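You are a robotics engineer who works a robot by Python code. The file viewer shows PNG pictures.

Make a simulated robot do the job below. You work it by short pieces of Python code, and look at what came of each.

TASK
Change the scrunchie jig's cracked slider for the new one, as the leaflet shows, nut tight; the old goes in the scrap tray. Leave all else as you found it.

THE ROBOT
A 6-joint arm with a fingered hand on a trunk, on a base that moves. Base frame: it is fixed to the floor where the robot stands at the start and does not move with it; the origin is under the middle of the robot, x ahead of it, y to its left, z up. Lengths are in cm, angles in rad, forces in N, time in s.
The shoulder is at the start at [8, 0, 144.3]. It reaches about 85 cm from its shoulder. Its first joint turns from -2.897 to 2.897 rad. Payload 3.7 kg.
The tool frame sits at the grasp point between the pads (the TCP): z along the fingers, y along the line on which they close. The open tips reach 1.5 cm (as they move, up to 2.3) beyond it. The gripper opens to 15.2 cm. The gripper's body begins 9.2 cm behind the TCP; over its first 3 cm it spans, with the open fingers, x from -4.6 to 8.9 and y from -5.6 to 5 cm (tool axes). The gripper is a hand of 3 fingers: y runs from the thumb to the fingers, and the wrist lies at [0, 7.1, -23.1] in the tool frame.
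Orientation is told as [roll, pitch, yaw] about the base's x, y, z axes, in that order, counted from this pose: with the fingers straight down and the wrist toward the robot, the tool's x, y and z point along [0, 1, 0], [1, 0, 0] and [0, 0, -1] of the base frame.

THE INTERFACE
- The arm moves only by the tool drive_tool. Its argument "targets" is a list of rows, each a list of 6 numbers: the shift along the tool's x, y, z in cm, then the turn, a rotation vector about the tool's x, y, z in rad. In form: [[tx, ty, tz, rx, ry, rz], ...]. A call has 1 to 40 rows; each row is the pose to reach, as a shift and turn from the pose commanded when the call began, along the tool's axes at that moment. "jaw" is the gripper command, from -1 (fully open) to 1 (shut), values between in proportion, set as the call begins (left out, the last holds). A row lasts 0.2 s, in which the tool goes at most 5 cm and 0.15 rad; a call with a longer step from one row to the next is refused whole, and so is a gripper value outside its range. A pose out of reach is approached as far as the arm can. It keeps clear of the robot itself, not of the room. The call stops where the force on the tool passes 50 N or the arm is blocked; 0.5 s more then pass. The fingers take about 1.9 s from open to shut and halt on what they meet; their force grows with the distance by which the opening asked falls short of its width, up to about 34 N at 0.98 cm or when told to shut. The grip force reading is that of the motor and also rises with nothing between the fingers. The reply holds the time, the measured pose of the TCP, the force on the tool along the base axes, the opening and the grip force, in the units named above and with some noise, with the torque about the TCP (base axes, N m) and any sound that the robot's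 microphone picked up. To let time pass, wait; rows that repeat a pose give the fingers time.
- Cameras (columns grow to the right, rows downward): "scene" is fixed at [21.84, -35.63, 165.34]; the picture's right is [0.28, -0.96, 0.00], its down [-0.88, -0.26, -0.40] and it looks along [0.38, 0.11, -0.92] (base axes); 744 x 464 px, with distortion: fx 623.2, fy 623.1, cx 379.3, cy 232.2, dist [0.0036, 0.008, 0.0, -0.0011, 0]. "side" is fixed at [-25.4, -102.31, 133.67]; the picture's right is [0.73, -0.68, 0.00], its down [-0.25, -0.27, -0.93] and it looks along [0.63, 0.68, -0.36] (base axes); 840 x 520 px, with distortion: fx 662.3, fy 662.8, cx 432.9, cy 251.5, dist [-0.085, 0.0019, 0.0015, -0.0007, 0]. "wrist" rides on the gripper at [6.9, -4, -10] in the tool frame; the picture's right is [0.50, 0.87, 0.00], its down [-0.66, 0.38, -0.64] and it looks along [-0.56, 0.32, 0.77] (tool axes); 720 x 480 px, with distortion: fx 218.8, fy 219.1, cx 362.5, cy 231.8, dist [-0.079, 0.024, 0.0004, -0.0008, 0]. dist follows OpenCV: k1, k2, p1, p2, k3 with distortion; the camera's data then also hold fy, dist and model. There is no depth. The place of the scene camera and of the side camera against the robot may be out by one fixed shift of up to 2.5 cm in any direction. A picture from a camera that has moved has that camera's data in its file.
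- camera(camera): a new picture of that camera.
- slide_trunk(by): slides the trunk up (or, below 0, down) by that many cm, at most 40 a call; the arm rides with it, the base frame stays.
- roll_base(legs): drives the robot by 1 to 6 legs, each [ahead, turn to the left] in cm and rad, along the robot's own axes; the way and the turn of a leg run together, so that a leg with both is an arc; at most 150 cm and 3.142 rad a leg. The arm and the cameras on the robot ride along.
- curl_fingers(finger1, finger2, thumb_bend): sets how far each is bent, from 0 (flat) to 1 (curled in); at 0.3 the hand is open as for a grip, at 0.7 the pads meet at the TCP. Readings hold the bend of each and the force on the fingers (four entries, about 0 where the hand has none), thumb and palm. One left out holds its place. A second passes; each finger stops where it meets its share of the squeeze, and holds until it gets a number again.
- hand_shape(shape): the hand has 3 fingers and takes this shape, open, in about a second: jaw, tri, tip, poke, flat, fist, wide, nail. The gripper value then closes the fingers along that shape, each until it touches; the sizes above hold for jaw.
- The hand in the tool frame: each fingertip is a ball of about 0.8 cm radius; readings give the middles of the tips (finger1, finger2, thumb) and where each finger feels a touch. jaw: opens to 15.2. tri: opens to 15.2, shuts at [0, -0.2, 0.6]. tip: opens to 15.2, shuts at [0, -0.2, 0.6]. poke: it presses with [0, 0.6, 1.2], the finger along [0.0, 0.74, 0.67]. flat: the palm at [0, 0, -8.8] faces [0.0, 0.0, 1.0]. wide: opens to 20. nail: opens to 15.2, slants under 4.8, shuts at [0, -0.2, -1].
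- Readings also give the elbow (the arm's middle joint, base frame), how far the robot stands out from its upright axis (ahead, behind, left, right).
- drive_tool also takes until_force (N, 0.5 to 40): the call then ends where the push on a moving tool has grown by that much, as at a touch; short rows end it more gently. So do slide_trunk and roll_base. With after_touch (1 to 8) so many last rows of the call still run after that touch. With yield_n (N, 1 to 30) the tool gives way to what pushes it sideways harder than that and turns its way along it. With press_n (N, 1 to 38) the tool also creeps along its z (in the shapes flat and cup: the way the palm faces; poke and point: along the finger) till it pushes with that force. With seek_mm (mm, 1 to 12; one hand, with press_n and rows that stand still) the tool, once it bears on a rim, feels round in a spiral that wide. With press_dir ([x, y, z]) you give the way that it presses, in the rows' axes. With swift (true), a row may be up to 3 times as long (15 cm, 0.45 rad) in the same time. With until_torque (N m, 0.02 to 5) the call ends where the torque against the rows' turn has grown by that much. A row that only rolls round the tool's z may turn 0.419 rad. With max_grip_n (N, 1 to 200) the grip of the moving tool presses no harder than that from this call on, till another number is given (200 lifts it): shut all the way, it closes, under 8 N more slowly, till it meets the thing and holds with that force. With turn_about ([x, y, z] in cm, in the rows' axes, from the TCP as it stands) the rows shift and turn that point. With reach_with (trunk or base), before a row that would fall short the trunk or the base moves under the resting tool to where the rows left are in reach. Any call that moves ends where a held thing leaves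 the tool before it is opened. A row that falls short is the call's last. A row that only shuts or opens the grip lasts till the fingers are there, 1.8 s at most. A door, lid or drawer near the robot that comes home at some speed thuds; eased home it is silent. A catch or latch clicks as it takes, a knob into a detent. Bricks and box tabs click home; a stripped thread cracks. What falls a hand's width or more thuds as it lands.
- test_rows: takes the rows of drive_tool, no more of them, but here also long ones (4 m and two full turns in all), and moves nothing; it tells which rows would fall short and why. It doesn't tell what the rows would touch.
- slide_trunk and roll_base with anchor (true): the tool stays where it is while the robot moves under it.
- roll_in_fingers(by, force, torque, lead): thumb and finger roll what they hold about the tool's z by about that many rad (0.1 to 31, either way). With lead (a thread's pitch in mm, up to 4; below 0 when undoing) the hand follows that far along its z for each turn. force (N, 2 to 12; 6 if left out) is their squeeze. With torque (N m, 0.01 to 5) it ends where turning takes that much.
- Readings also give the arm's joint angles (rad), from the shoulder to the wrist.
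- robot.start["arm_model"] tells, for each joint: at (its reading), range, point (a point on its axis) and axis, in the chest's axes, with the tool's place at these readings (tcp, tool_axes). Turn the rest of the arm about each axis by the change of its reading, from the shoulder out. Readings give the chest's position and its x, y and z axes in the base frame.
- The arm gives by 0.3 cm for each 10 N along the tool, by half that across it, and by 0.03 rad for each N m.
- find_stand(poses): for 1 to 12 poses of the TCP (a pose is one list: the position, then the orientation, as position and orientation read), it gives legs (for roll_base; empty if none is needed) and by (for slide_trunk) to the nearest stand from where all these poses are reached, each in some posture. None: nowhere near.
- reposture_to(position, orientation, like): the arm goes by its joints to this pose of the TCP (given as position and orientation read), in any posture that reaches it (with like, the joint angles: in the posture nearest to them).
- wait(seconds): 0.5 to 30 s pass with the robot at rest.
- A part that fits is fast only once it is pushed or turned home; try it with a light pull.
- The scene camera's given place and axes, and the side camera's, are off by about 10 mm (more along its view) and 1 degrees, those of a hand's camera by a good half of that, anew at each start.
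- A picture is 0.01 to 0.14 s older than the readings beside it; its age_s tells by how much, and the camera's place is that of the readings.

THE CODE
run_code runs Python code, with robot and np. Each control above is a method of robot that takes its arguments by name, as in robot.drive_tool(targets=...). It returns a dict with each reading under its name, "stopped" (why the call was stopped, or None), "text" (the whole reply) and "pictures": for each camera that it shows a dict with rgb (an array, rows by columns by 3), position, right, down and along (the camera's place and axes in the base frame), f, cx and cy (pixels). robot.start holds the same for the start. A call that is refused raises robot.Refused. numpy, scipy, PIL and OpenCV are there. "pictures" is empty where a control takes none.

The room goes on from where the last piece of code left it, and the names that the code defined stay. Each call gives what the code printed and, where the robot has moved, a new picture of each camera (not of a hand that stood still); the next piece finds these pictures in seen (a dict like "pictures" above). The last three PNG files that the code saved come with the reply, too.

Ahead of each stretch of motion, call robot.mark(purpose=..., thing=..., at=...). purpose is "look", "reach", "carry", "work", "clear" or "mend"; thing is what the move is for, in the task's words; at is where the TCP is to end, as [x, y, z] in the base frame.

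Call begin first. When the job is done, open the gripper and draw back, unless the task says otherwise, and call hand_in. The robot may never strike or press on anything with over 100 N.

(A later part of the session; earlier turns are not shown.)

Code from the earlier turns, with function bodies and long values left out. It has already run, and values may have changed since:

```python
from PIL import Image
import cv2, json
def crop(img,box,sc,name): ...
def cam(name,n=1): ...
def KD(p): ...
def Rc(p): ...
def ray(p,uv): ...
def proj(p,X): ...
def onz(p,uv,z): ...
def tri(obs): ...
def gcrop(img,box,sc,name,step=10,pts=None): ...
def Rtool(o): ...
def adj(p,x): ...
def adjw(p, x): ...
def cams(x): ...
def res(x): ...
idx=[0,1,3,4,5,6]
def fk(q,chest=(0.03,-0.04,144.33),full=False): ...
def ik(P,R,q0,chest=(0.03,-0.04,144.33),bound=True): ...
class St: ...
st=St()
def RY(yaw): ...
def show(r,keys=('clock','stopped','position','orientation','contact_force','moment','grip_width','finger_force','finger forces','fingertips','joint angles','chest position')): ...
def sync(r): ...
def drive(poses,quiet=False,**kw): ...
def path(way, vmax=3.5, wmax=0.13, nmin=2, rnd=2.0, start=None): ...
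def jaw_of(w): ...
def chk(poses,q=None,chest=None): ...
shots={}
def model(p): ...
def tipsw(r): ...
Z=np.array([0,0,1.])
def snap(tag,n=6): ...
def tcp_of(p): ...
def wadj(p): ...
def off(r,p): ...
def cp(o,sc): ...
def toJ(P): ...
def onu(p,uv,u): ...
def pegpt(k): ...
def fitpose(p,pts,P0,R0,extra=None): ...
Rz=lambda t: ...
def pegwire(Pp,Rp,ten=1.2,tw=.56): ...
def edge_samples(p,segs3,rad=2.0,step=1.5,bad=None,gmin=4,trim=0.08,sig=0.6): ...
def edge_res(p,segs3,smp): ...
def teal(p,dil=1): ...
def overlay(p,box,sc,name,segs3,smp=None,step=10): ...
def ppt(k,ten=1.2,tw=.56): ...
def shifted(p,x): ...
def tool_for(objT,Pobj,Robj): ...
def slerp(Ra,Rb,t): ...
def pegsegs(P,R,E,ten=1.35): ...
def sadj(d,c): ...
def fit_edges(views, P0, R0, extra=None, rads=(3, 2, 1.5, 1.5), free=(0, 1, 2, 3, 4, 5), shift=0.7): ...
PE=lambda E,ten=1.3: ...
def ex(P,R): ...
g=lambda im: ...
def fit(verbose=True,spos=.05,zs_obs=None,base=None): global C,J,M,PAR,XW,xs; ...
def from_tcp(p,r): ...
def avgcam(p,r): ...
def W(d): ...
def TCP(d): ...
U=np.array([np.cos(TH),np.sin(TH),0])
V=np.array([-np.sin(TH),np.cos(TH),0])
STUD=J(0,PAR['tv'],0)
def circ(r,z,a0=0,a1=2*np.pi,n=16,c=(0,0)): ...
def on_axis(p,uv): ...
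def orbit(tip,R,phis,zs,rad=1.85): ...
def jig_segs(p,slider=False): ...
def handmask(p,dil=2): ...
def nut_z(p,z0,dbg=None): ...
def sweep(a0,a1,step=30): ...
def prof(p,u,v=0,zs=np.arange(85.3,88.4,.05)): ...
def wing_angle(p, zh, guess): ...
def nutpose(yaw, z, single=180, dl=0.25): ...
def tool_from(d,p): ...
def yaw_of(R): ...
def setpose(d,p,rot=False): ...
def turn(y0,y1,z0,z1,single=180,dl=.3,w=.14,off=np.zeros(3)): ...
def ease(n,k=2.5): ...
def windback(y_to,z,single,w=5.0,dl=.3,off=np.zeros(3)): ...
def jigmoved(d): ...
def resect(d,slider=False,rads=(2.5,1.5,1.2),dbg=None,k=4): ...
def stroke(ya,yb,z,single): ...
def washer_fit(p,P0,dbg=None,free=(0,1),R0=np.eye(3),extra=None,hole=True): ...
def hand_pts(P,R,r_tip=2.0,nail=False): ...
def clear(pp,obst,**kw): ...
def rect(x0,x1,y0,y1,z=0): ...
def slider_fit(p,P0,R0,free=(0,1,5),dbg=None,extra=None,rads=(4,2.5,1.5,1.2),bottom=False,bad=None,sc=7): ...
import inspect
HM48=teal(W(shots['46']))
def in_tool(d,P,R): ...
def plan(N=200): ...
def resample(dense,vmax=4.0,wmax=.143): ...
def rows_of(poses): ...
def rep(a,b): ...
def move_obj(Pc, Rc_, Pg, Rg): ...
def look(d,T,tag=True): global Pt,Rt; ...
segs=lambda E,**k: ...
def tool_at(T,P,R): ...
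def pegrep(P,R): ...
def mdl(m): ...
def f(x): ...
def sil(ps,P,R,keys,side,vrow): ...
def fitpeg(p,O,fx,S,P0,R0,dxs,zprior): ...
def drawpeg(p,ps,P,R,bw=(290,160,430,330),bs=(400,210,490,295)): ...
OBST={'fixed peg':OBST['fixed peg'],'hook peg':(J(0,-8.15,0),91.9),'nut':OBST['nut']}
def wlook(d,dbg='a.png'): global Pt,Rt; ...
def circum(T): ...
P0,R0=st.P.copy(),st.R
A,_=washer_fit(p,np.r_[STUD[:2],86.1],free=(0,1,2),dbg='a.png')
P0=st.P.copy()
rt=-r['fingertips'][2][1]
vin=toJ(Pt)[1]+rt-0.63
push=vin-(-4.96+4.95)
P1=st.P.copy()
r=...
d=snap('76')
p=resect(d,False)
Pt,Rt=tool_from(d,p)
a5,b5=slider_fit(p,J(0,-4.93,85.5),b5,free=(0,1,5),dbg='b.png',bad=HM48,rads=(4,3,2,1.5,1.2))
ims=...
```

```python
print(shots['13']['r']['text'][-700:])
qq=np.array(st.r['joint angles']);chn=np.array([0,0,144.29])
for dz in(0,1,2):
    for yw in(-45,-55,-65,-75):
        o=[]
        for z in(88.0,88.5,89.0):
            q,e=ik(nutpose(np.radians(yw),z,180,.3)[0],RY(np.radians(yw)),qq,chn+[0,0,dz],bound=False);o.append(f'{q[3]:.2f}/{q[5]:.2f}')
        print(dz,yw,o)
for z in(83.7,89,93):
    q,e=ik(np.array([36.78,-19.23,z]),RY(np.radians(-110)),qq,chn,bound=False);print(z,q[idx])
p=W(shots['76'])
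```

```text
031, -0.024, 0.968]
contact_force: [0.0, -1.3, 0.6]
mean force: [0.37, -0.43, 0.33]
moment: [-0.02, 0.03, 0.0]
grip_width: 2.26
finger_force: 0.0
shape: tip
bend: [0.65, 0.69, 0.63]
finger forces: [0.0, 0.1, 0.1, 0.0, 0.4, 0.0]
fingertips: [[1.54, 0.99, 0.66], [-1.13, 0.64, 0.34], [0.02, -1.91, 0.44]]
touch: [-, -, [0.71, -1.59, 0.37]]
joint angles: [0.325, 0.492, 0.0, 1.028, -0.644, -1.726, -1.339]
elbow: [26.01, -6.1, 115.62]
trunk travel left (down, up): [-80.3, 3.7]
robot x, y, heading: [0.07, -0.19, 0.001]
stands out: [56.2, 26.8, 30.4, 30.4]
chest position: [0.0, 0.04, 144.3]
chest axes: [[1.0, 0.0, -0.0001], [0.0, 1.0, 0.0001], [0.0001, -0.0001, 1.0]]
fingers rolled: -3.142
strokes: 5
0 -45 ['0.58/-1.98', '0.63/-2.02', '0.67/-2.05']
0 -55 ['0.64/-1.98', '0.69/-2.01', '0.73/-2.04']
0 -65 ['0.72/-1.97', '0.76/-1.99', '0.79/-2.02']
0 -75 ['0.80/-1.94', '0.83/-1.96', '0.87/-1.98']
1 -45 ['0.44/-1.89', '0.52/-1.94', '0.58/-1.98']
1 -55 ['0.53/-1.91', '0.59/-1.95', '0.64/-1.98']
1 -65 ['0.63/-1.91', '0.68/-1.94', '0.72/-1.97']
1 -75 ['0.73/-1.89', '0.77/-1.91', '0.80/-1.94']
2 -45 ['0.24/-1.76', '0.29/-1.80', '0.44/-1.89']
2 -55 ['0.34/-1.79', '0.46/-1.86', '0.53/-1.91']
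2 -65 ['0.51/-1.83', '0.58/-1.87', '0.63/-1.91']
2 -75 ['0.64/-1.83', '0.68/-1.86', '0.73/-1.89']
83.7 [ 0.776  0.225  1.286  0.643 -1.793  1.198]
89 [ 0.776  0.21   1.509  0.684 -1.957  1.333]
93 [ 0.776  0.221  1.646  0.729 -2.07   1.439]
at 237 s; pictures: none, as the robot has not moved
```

```python
robot.mark(purpose='clear',thing='washer',at=[float(STUD[0]),float(STUD[1]),92.8])
st.P=Pt.copy();st.R=R0
r=robot.slide_trunk(by=1.5);st.r=r;st.P=st.P+1.5*Z
RNU=RY(np.radians(-110));PNU=np.array([36.78,-19.23,88.5])
OBST={k:v for k,v in OBST.items() if k!='nut'}
pp=path([(st.P+[-.3,.4,4],RY(np.radians(-92))),(np.array([44.5,-18.6,92.8]),RY(np.radians(-104))),(np.array([39.5,-18.8,92.0]),RY(np.radians(-113))),(PNU,RNU)],vmax=3.0,wmax=.1,rnd=1.5)
print(len(pp),clear(pp,OBST,nail=True,r_tip=3.25));chk(pp[::2]+[pp[-1]])
t=robot.test_rows(targets=rows_of(pp))['text'];print(t)
if 'would fall' not in t:
    robot.mark(purpose='reach',thing='wing nut',at=[36.78,-19.23,83.7])
    r=drive(pp)
    r=robot.hand_shape(shape='tip');st.r=r;show(r)
    d=snap('77');p=W(d);Pt,Rt=TCP(d);print(Pt)
    gcrop(p['rgb'],(315,140,405,220),13,'a.png',5)
```

```text
9 {'fixed peg': 1.2, 'hook peg': 1.2, 'leaflet': 6.4}
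[ 45.906 -19.278  87.148] [ 0.     0.    -1.539] [ 0.605  0.574  0.789  0.558 -1.789  0.937] 0.0
[ 45.368 -18.875  90.888] [ 0.     0.    -1.661] [ 0.615  0.476  1.11   0.631 -1.912  1.163] 0.0
[ 43.44  -18.645  92.613] [ 0.     0.    -1.847] [ 0.65   0.373  1.346  0.692 -1.924  1.377] 0.0
[ 38.503 -18.958  90.717] [ 0.     0.    -1.953] [ 0.742  0.237  1.481  0.693 -1.914  1.387] 0.0
[ 36.78 -19.23  88.5 ] [ 0.    0.   -1.92] [ 0.777  0.212  1.432  0.666 -1.899  1.282] 0.0
[ 36.78 -19.23  88.5 ] [ 0.    0.   -1.92] [ 0.777  0.212  1.432  0.666 -1.899  1.282] 0.0
every row is in reach
fingertips at the last pose, as now bent (base frame): [[39.0, -21.6, 89.5], [33.8, -19.7, 89.5], [38.1, -16.1, 89.5]]
clock=240.0; stopped=None; position=[36.86, -19.14, 88.5]; orientation=[0.004, 0.004, -1.915]; contact_force=[-0.2, -0.5, 0.4]; moment=[0.02, 0.03, 0.0]; grip_width=4.85; finger_force=0.0; finger forces=[0.0, 0.1, 0.0, 0.1, 0.1, 0.0]; fingertips=[[2.74, 1.56, -1.02], [-2.76, 1.59, -1.01], [-0.02, -3.26, -0.91]]; joint angles=[0.773, 0.209, 0.0, 1.433, 0.67, -1.897, 1.281]; chest position=[-0.01, 0.02, 145.75]
  >> ["joints allow a turn about the tool's z of: [1.571, -0.175]"]
clock=240.9; stopped=None; position=[36.91, -19.16, 88.51]; orientation=[0.002, 0.004, -1.915]; contact_force=[0.2, 0.0, 0.2]; moment=[0.0, 0.02, 0.01]; grip_width=14.46; finger_force=0.0; finger forces=[0.1, 0.0, 0.0, 0.0, 0.1, 0.1]; fingertips=[[7.23, 4.27, 0.65], [-7.22, 4.23, 0.64], [0.03, -8.26, 0.66]]; joint angles=[0.773, 0.211, 0.0, 1.435, 0.67, -1.897, 1.283]; chest position=[0.03, 0.01, 145.75]
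[ 36.831 -19.181  88.476]
at 241 s; pictures: scene, wrist, side, a.png
```

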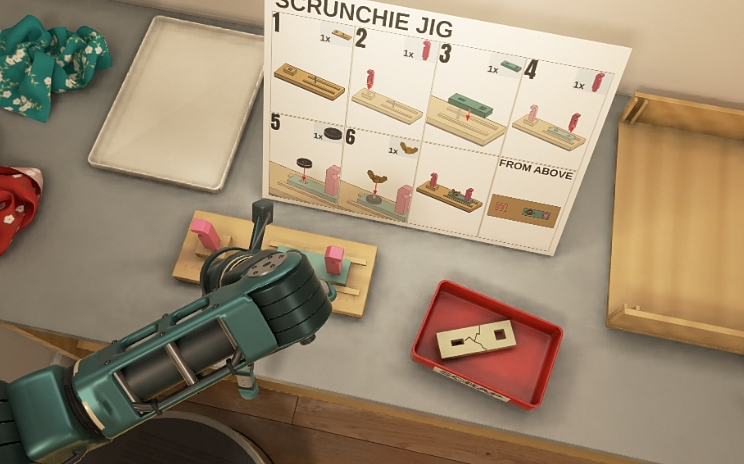

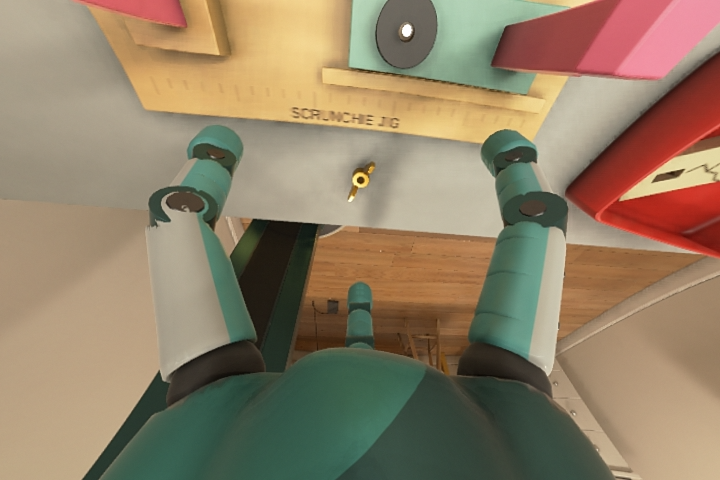

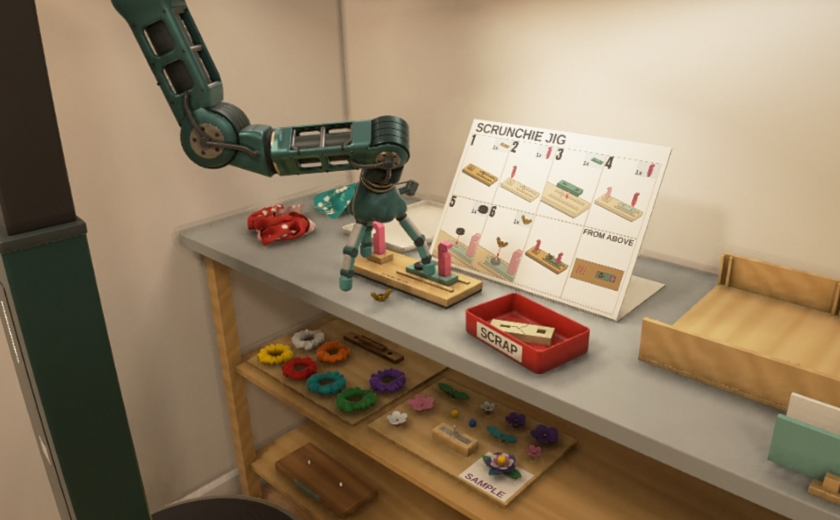

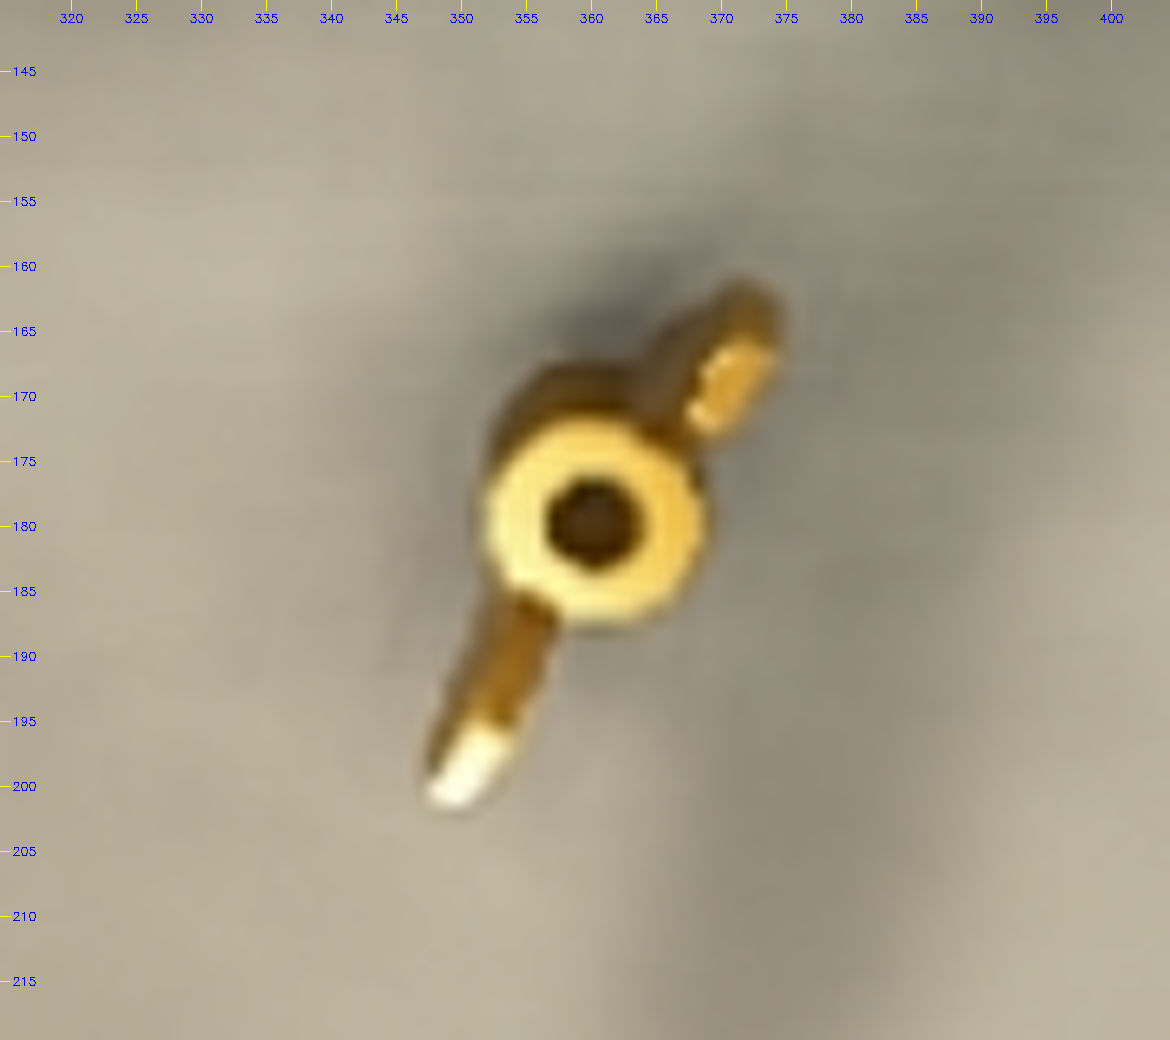

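```python
fx=cp((315,140),13)
hub=circ(.3,0)+circ(.65,0)
Pn_,_,_,sg_,sm_=fit_edges([(p,hub,teal(p),.4,False)],onz(p,fx(595,524),83.08),np.eye(3),None,rads=(2,1.2,1),free=(0,1))
w1,w2=onz(p,fx(732,388),83.83),onz(p,fx(468,765),83.83);wa=np.arctan2(*(w2-w1)[[1,0]]);print(Pn_,w1,w2,(w1+w2)/2,np.degrees(wa))
st.P=Pt.copy();st.R=slerp(Rt,Rtool(st.r['orientation']),.5)
yN=wa-np.radians(270);RNU=RY(yN);eT=np.array([np.cos(yN+np.pi),np.sin(yN+np.pi),0])
G=np.r_[(Pn_-0.27*eT)[:2],83.95];P0,R0=st.P.copy(),st.R
pp=[(P0+(G-P0)*[w,w,z],slerp(R0,RNU,w)) for w,z in((.2,.02),(.4,.08),(.6,.18),(.8,.32),(1,.5),(1,.7),(1,.88),(1,1))]
r=drive(pp,jaw=jaw_of(3.4))
d=snap('78');p=W(d);Pt,Rt=TCP(d)
Pn2,_,_,sg_,sm_=fit_edges([(p,hub,teal(p),.4,False)],Pn_,np.eye(3),None,rads=(3,2,1.2,1),free=(0,1));print(Pn2,Pt,Rt.T@(Pn2-Pt))
overlay(p,(310,170,410,270),11,'a.png',sg_[0],sm_[0])
```

```text
n [64] med 0.37 sd [0.009 0.007] shift []
[ 36.814 -19.081  83.08 ] [ 38.166 -19.633  83.83 ] [ 35.416 -18.548  83.83 ] [ 36.791 -19.091  83.83 ] 158.4580928122181
clock=243.1; stopped=None; position=[36.73, -19.42, 83.96]; orientation=[0.002, 0.005, -1.946]; contact_force=[-0.1, 0.8, 0.0]; moment=[0.0, 0.02, -0.02]; grip_width=3.88; finger_force=5.0; finger forces=[0.0, 0.0, 0.0, 0.0, 0.1, 0.1]; fingertips=[[2.34, 1.35, 0.72], [-2.4, 1.37, 0.7], [-0.04, -3.0, 0.6]]; joint angles=[0.782, 0.23, 0.0, 1.23, 0.646, -1.742, 1.182]; chest position=[0.02, 0.01, 145.75]
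  >> ["joints allow a turn about the tool's z of: [1.571, -0.873]"]
n [64] med 0.64 sd [0.008 0.008] shift []
[ 36.811 -19.086  83.08 ] [ 36.693 -19.393  83.934] [-0.002 -0.325  0.855]
at 243 s; pictures: scene, wrist, side, a.png
```

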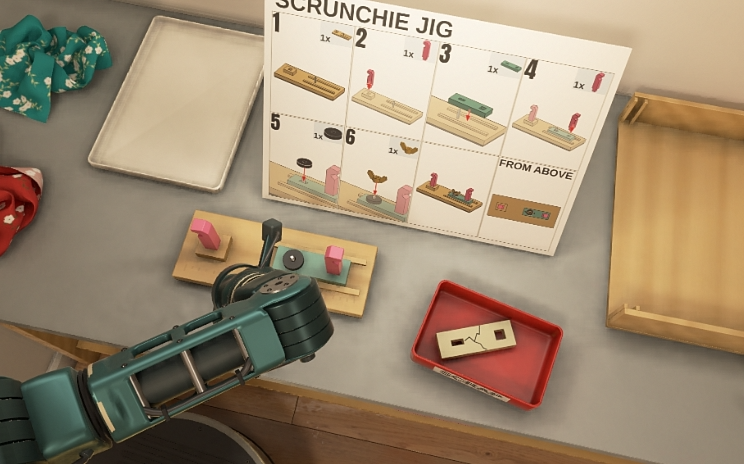

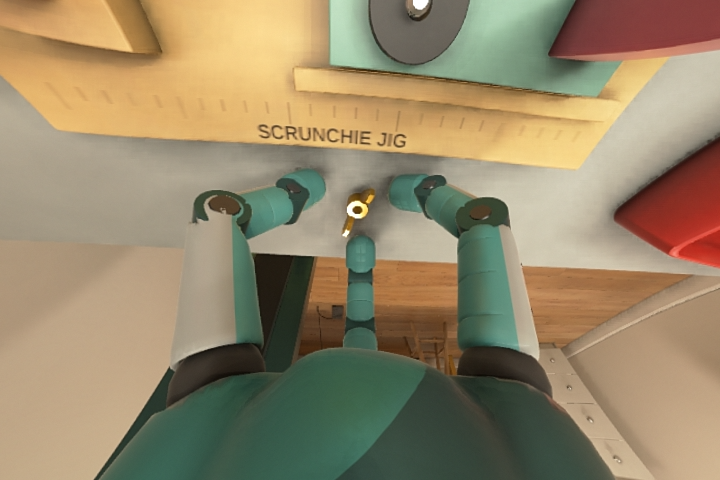

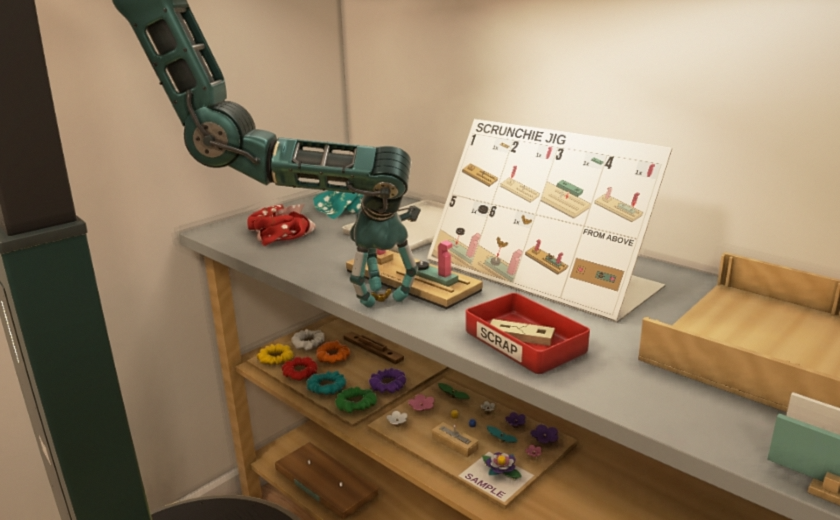

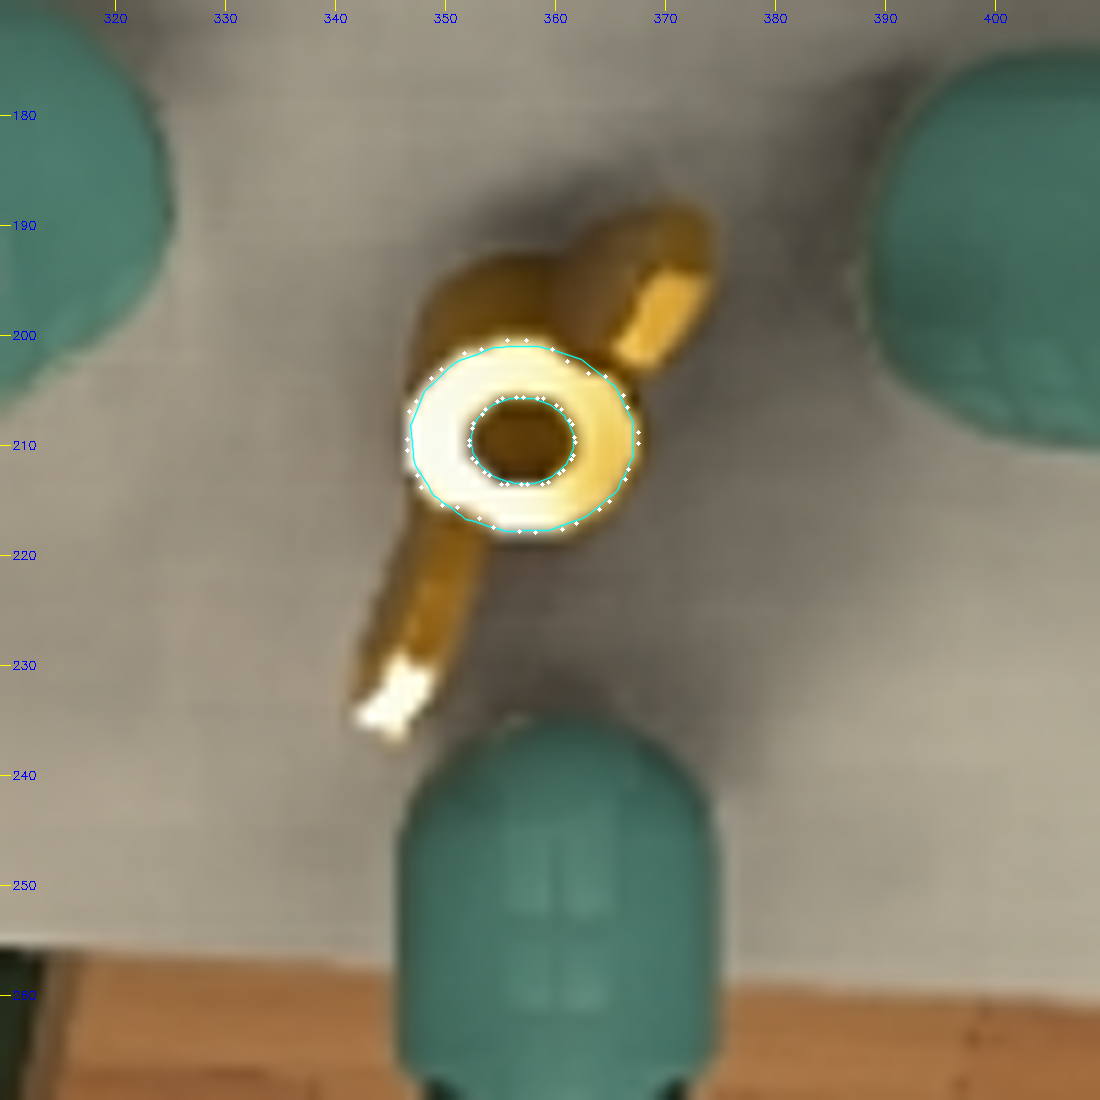

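```python
P0=st.P.copy();G=P0+0.04*eT-0.38*Z
r=drive([(G,RNU)],until_force=2);st.R=RNU
r=drive([(st.P,RNU)]*10,jaw=1,max_grip_n=6)
d=snap('79');p=W(d);Pt,Rt=TCP(d)
gcrop(p['rgb'],(310,170,410,270),11,'a.png',10)
```

```text
clock=243.8; stopped=None; position=[36.76, -19.17, 83.42]; orientation=[0.002, 0.005, -1.946]; contact_force=[0.1, -0.2, -0.2]; moment=[0.01, 0.01, 0.01]; grip_width=3.25; finger_force=0.0; finger forces=[0.0, 0.0, 0.0, 0.0, 0.1, 0.0]; fingertips=[[1.95, 1.1, 0.58], [-2.03, 1.11, 0.56], [0.06, -2.53, 0.6]]; joint angles=[0.78, 0.23, 0.0, 1.218, 0.644, -1.73, 1.175]; chest position=[0.03, 0.0, 145.75]
  >> ["joints allow a turn about the tool's z of: [1.571, -0.873]"]
clock=247.1; stopped=None; position=[36.75, -19.14, 83.47]; orientation=[0.002, 0.005, -1.946]; contact_force=[-0.2, 0.2, 2.4]; moment=[0.03, -0.02, 0.01]; grip_width=1.09; finger_force=5.9; finger forces=[6.7, 2.3, 0.1, 0.0, 9.0, 0.0]; fingertips=[[1.27, 0.78, 0.64], [-0.88, 0.51, 0.44], [0.05, -1.54, 0.69]]; joint angles=[0.782, 0.23, 0.0, 1.22, 0.646, -1.731, 1.176]; chest position=[0.01, 0.03, 145.75]
  >> ['mean force: [-0.1, 0.26, 1.37]', 'touch: [[0.91, 0.16, 0.66], [-0.47, 0.06, 0.57], [0.13, -1.01, 0.82]]', "joints allow a turn about the tool's z of: [1.571, -0.873]"]
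at 247 s; pictures: scene, wrist, side, a.png
```

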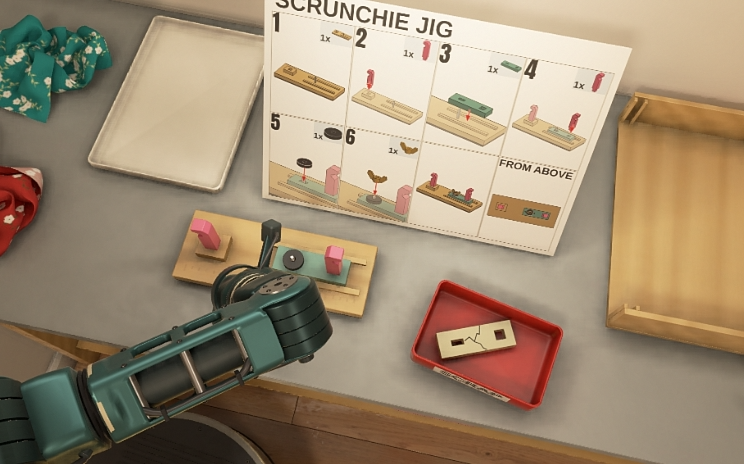

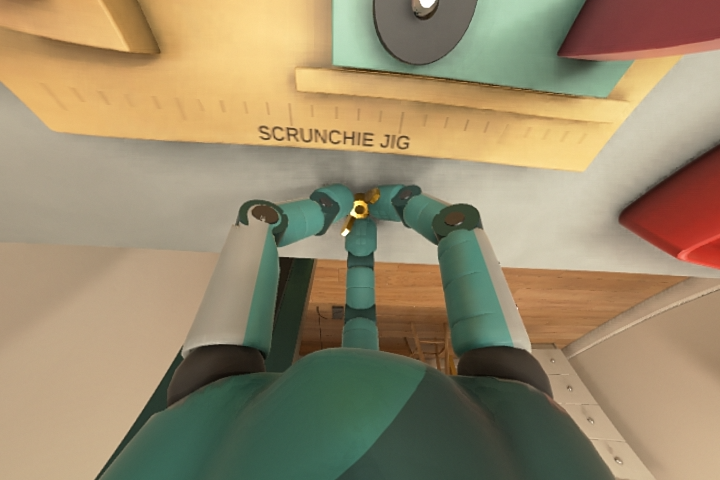

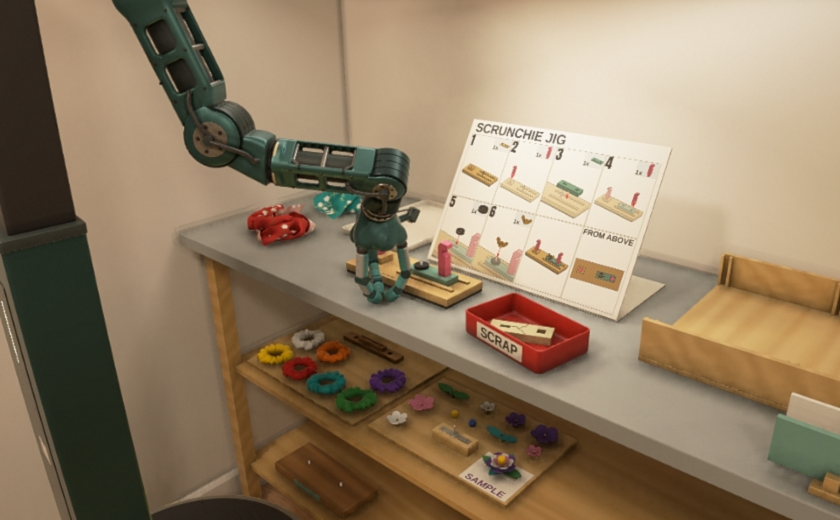

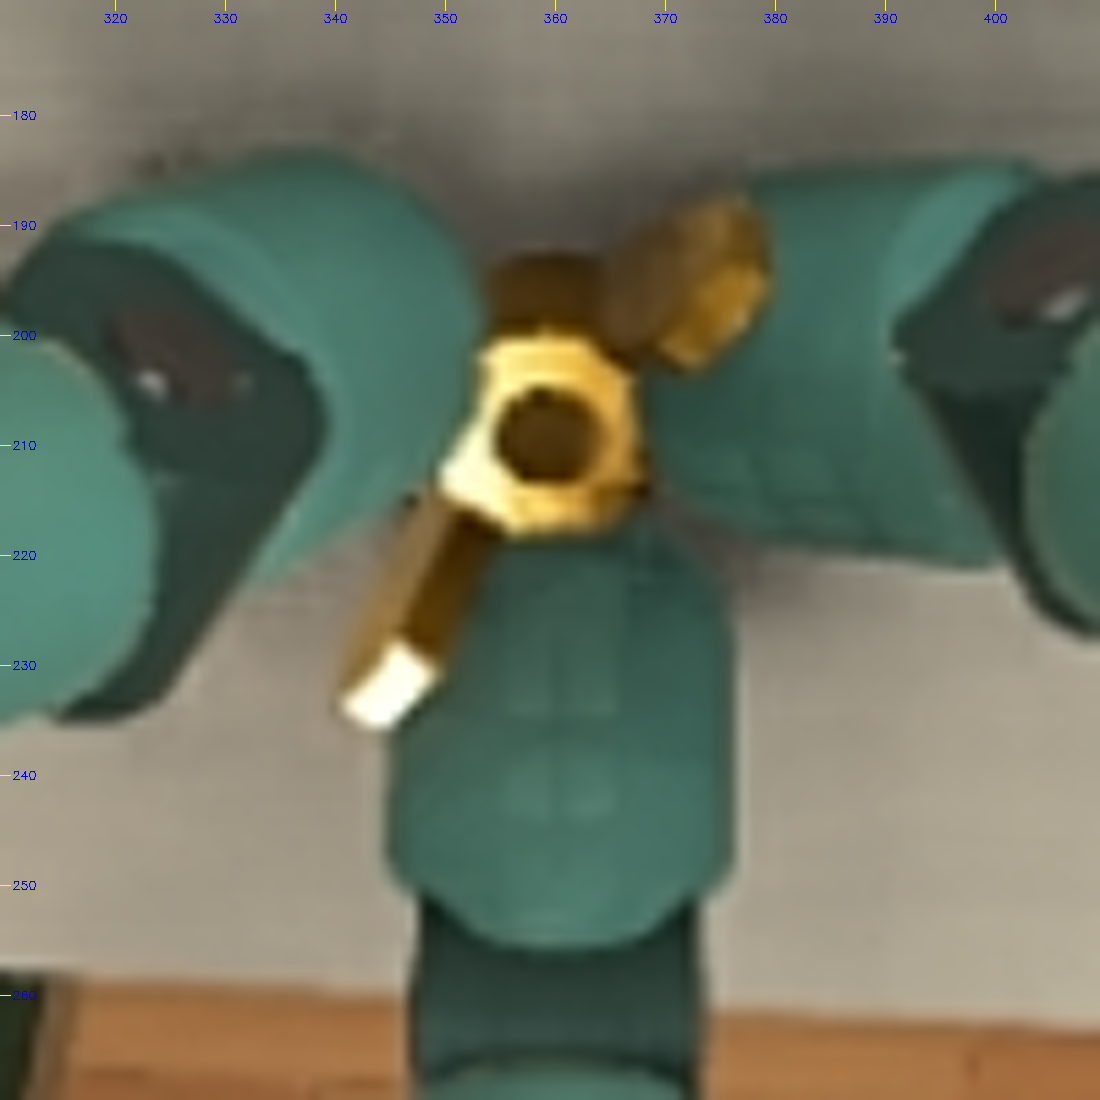

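```python
P0=st.P.copy();y0=yN;y1=np.radians(-58)
Pg=nutpose(y1,88.65,180,.2)[0]
pp0=[(P0+z*Z,RNU) for z in(.4,1.1,2.0)]
pp=path([(P0+[1.0,0,5.3],RNU),(np.array([43.3,-19.1,88.85]),RY(np.radians(-98))),(np.r_[Pg[:2]+[-.5,0],88.75],RY(np.radians(-78))),(Pg,RY(y1))],vmax=2.6,wmax=.13,rnd=1.2,start=pp0[-1])
print(len(pp),clear(pp,OBST,r_tip=1.5));chk(pp)
t=robot.test_rows(targets=rows_of(pp0+pp))['text'];print(t)
robot.mark(purpose='carry',thing='wing nut',at=[float(x) for x in Pg-0.6*Z])
r=drive(pp0)
d=snap('80');p=W(d);Pt,Rt=TCP(d)
gcrop(p['rgb'],(310,170,410,270),11,'a.png',10)
```

```text
11 {'fixed peg': 4.0, 'hook peg': 0.5, 'leaflet': 8.4}
[ 36.974 -19.295  86.376] [ 0.     0.    -1.947] [ 0.777  0.219  1.341  0.656 -1.816  1.251] 0.0
[ 37.472 -19.294  87.974] [ 0.     0.    -1.947] [ 0.767  0.225  1.394  0.668 -1.857  1.296] 0.0
[ 39.356 -19.238  88.864] [ 0.     0.    -1.878] [ 0.728  0.28   1.348  0.664 -1.882  1.277] 0.0
[ 41.918 -19.148  88.855] [ 0.     0.    -1.769] [ 0.677  0.367  1.214  0.642 -1.88   1.199] 0.0
[ 43.698 -19.171  88.833] [ 0.     0.    -1.652] [ 0.642  0.445  1.085  0.61  -1.887  1.097] 0.0
[ 44.563 -19.326  88.797] [ 0.     0.    -1.524] [ 0.622  0.506  0.978  0.564 -1.908  0.976] 0.0
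[ 45.413 -19.477  88.76 ] [ 0.     0.    -1.396] [ 0.601  0.572  0.857  0.51  -1.916  0.85 ] 0.0
[ 45.794 -19.522  88.723] [ 0.     0.    -1.268] [ 0.583  0.622  0.764  0.449 -1.927  0.725] 0.0
[ 45.977 -19.522  88.687] [ 0.    0.   -1.14] [ 0.566  0.662  0.683  0.383 -1.934  0.602] 0.0
[ 46.1   -19.522  88.662] [ 0.     0.    -1.055] [ 0.554  0.691  0.626  0.337 -1.932  0.52 ] 0.0
[ 46.161 -19.522  88.65 ] [ 0.     0.    -1.012] [ 0.548  0.705  0.597  0.313 -1.929  0.479] 0.0
every row is in reach
fingertips at the last pose, as now bent (base frame): [[47.6, -19.5, 88.0], [45.8, -20.4, 88.1], [45.5, -18.3, 88.0]]
clock=248.2; stopped=None; position=[36.72, -19.24, 85.65]; orientation=[0.002, 0.005, -1.946]; contact_force=[0.3, -0.3, 0.1]; moment=[0.0, 0.0, -0.02]; grip_width=1.11; finger_force=6.5; finger forces=[7.2, 1.8, 0.1, 0.0, 7.6, 0.0]; fingertips=[[1.1, 0.69, 0.5], [-1.04, 0.6, 0.54], [0.02, -1.52, 0.52]]; joint angles=[0.782, 0.216, 0.0, 1.316, 0.654, -1.798, 1.227]; chest position=[0.03, 0.0, 145.75]
  >> ['touch: [[0.85, 0.2, 0.63], [-0.63, 0.1, 0.61], [0.28, -0.9, 0.59]]', "joints allow a turn about the tool's z of: [1.571, -0.524]"]
at 248 s; pictures: scene, wrist, side, a.png
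```

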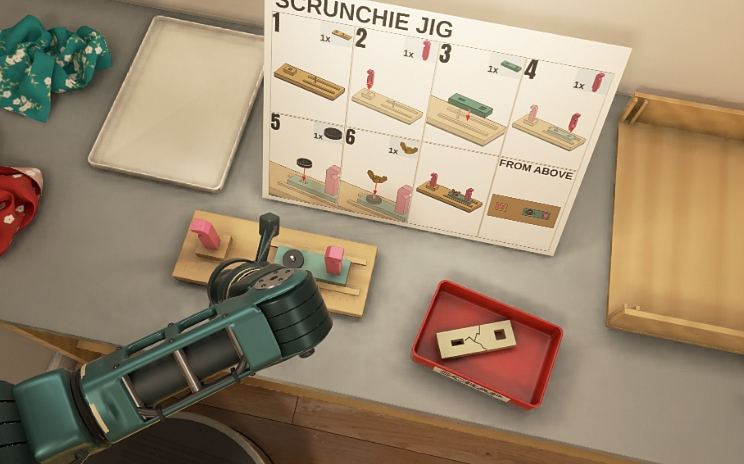

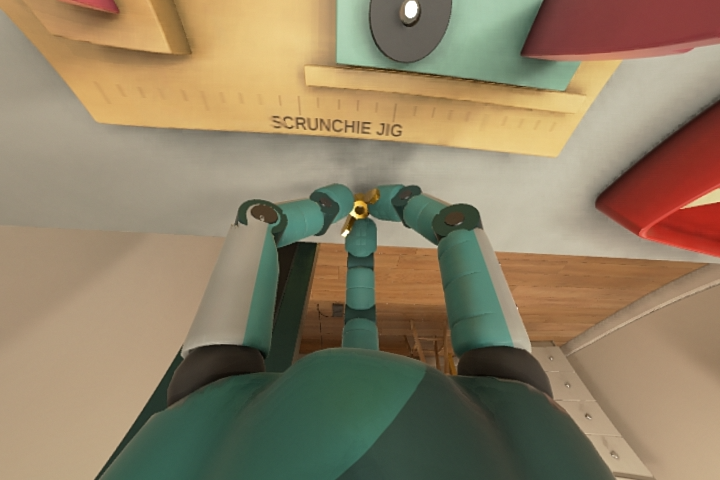

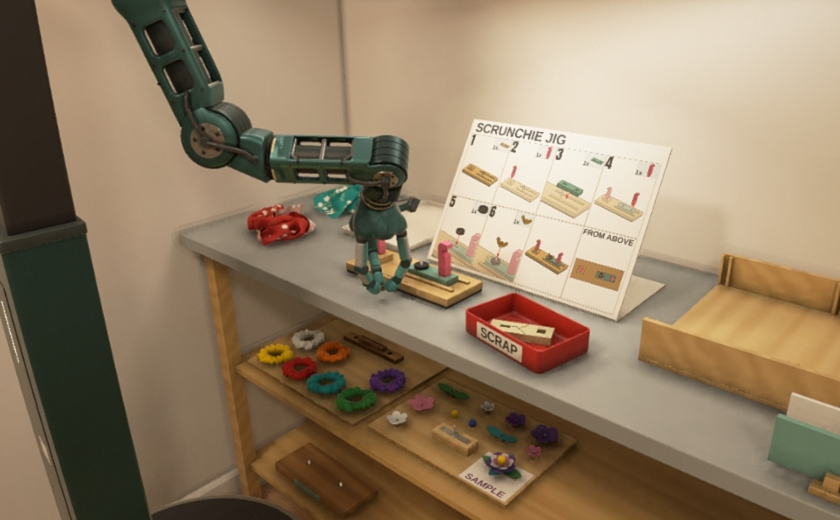

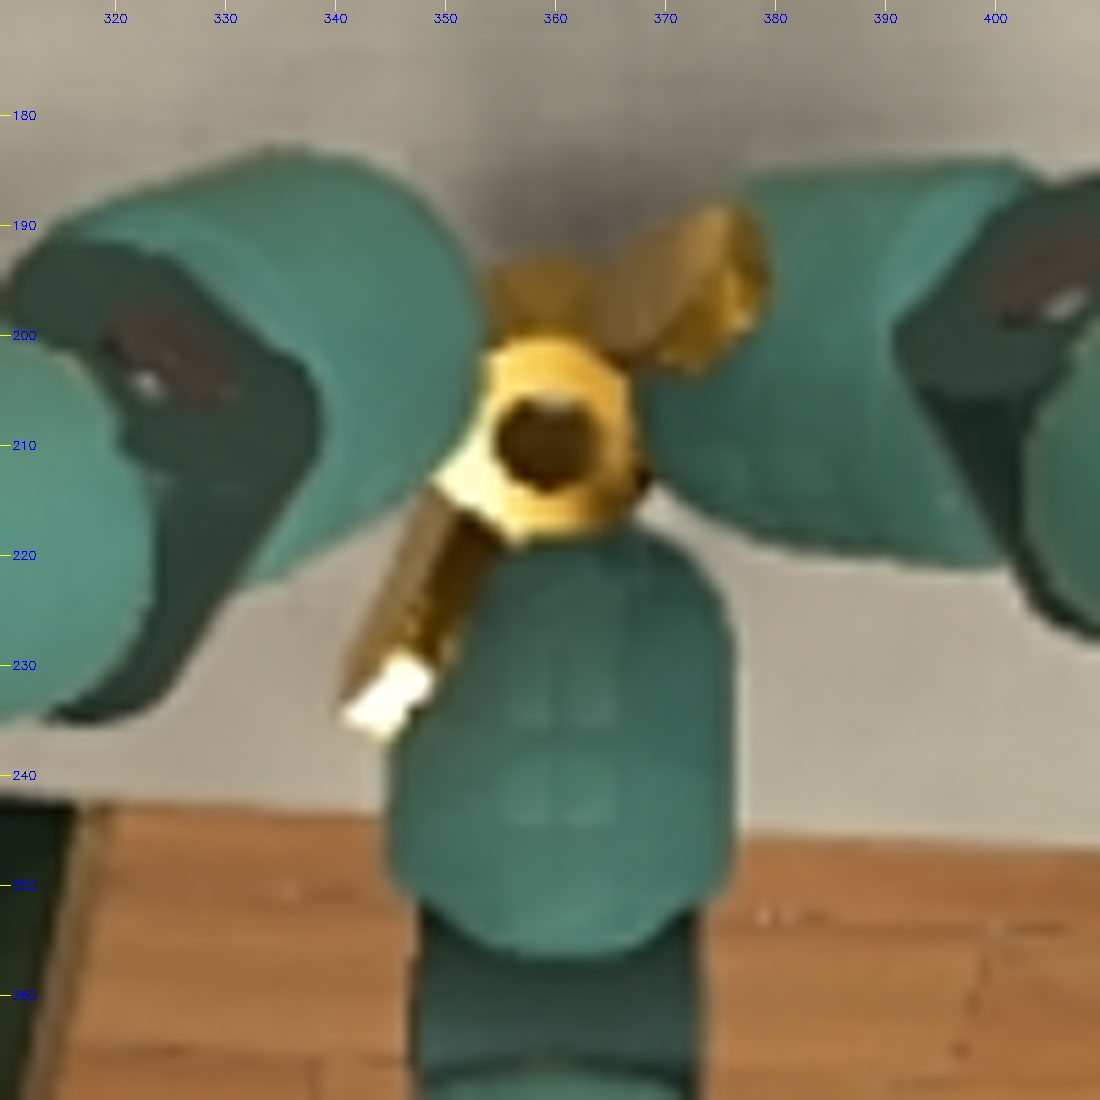

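```python
def nutfit(p,z,P0=None):
    P0=onz(p,(359.2,209.3),z) if P0 is None else P0
    P,_,_,sg,sm=fit_edges([(p,circ(.3,0),np.zeros((480,720),bool),.4,False)],P0,np.eye(3),None,rads=(2,1.2,1),free=(0,1));return P
P79,R79=TCP(shots['79']);n79=nutfit(W(shots['79']),83.06);TN=R79.T@(n79-P79);print('nut top in tool',TN)
Pg=np.r_[STUD[:2],88.25]-RY(y1)@TN
print(toJ(Pg))
pp=path([(P0+[1.0,0,5.3],RNU),(np.array([43.3,-19.0,88.85]),RY(np.radians(-98))),(np.r_[Pg[:2]+[-.5,0],88.75],RY(np.radians(-78))),(Pg,RY(y1))],vmax=2.6,wmax=.13,rnd=1.2)
r=drive(pp)
d=snap('81')
def nlook(d,dbg='a.png'):
    global Pt,Rt
    p=resect(d,False,dbg='c.png');Pt,Rt=tool_from(d,p);print('tool',toJ(Pt),yaw_of(Rt))
    N=nutfit(p,(Pt+Rt@TN)[2]);print('nut top',toJ(N),'in tool',Rt.T@(N-Pt),'predicted',toJ(Pt+Rt@TN))
    sg=[(N+x,N+y) for x,y in circ(.65,0,0,2*np.pi,24)+circ(.3,0,0,2*np.pi,12)+circ(.65,-1,0,2*np.pi,24)]
    S0=np.r_[STUD[:2],0]
    sg+=[(S0+x,S0+y) for x,y in circ(.3,86.15,0,2*np.pi,12)+circ(.2,86.8,0,2*np.pi,12)+circ(1.39,86.15,0,2*np.pi,24)]
    overlay(p,(325,160,400,240),13,dbg,sg);gcrop(p['rgb'],(325,160,400,240),13,'b.png',10)
    return p,N
p,N=nlook(d)
```

```text
n [32] med 0.74 sd [0.019 0.008] shift []
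nut top in tool [ 0.34  -0.351  0.428]
[-0.146 -2.925 88.678]
clock=250.9; stopped=None; position=[46.04, -19.81, 88.63]; orientation=[-0.002, -0.001, -1.012]; contact_force=[0.0, -0.2, -0.7]; moment=[0.03, -0.03, 0.05]; grip_width=1.1; finger_force=6.4; finger forces=[7.6, 1.9, 0.0, 0.0, 7.9, 0.0]; fingertips=[[1.12, 0.78, 0.65], [-1.04, 0.6, 0.54], [-0.01, -1.4, 0.63]]; joint angles=[0.553, 0.703, 0.0, 0.599, 0.309, -1.932, 0.475]; chest position=[0.01, 0.01, 145.75]
  >> ['touch: [[0.83, 0.22, 0.64], [-0.62, 0.13, 0.58], [0.17, -0.82, 0.61]]', "joints allow a turn about the tool's z of: [2.443, -3.491]"]
resect [-0.044  0.009  0.011 -0.002  0.     0.   ] 368 0.31
tool [-0.152 -2.944 88.576] [-0.002 -0.002 -1.012]
n [27] med 0.61 sd [0.011 0.014] shift []
nut top [-0.001 -2.543 88.146] in tool [ 0.316 -0.291  0.429] predicted [-0.007 -2.479 88.146]
at 251 s; pictures: scene, wrist, side, c.png, a.png, b.png
```

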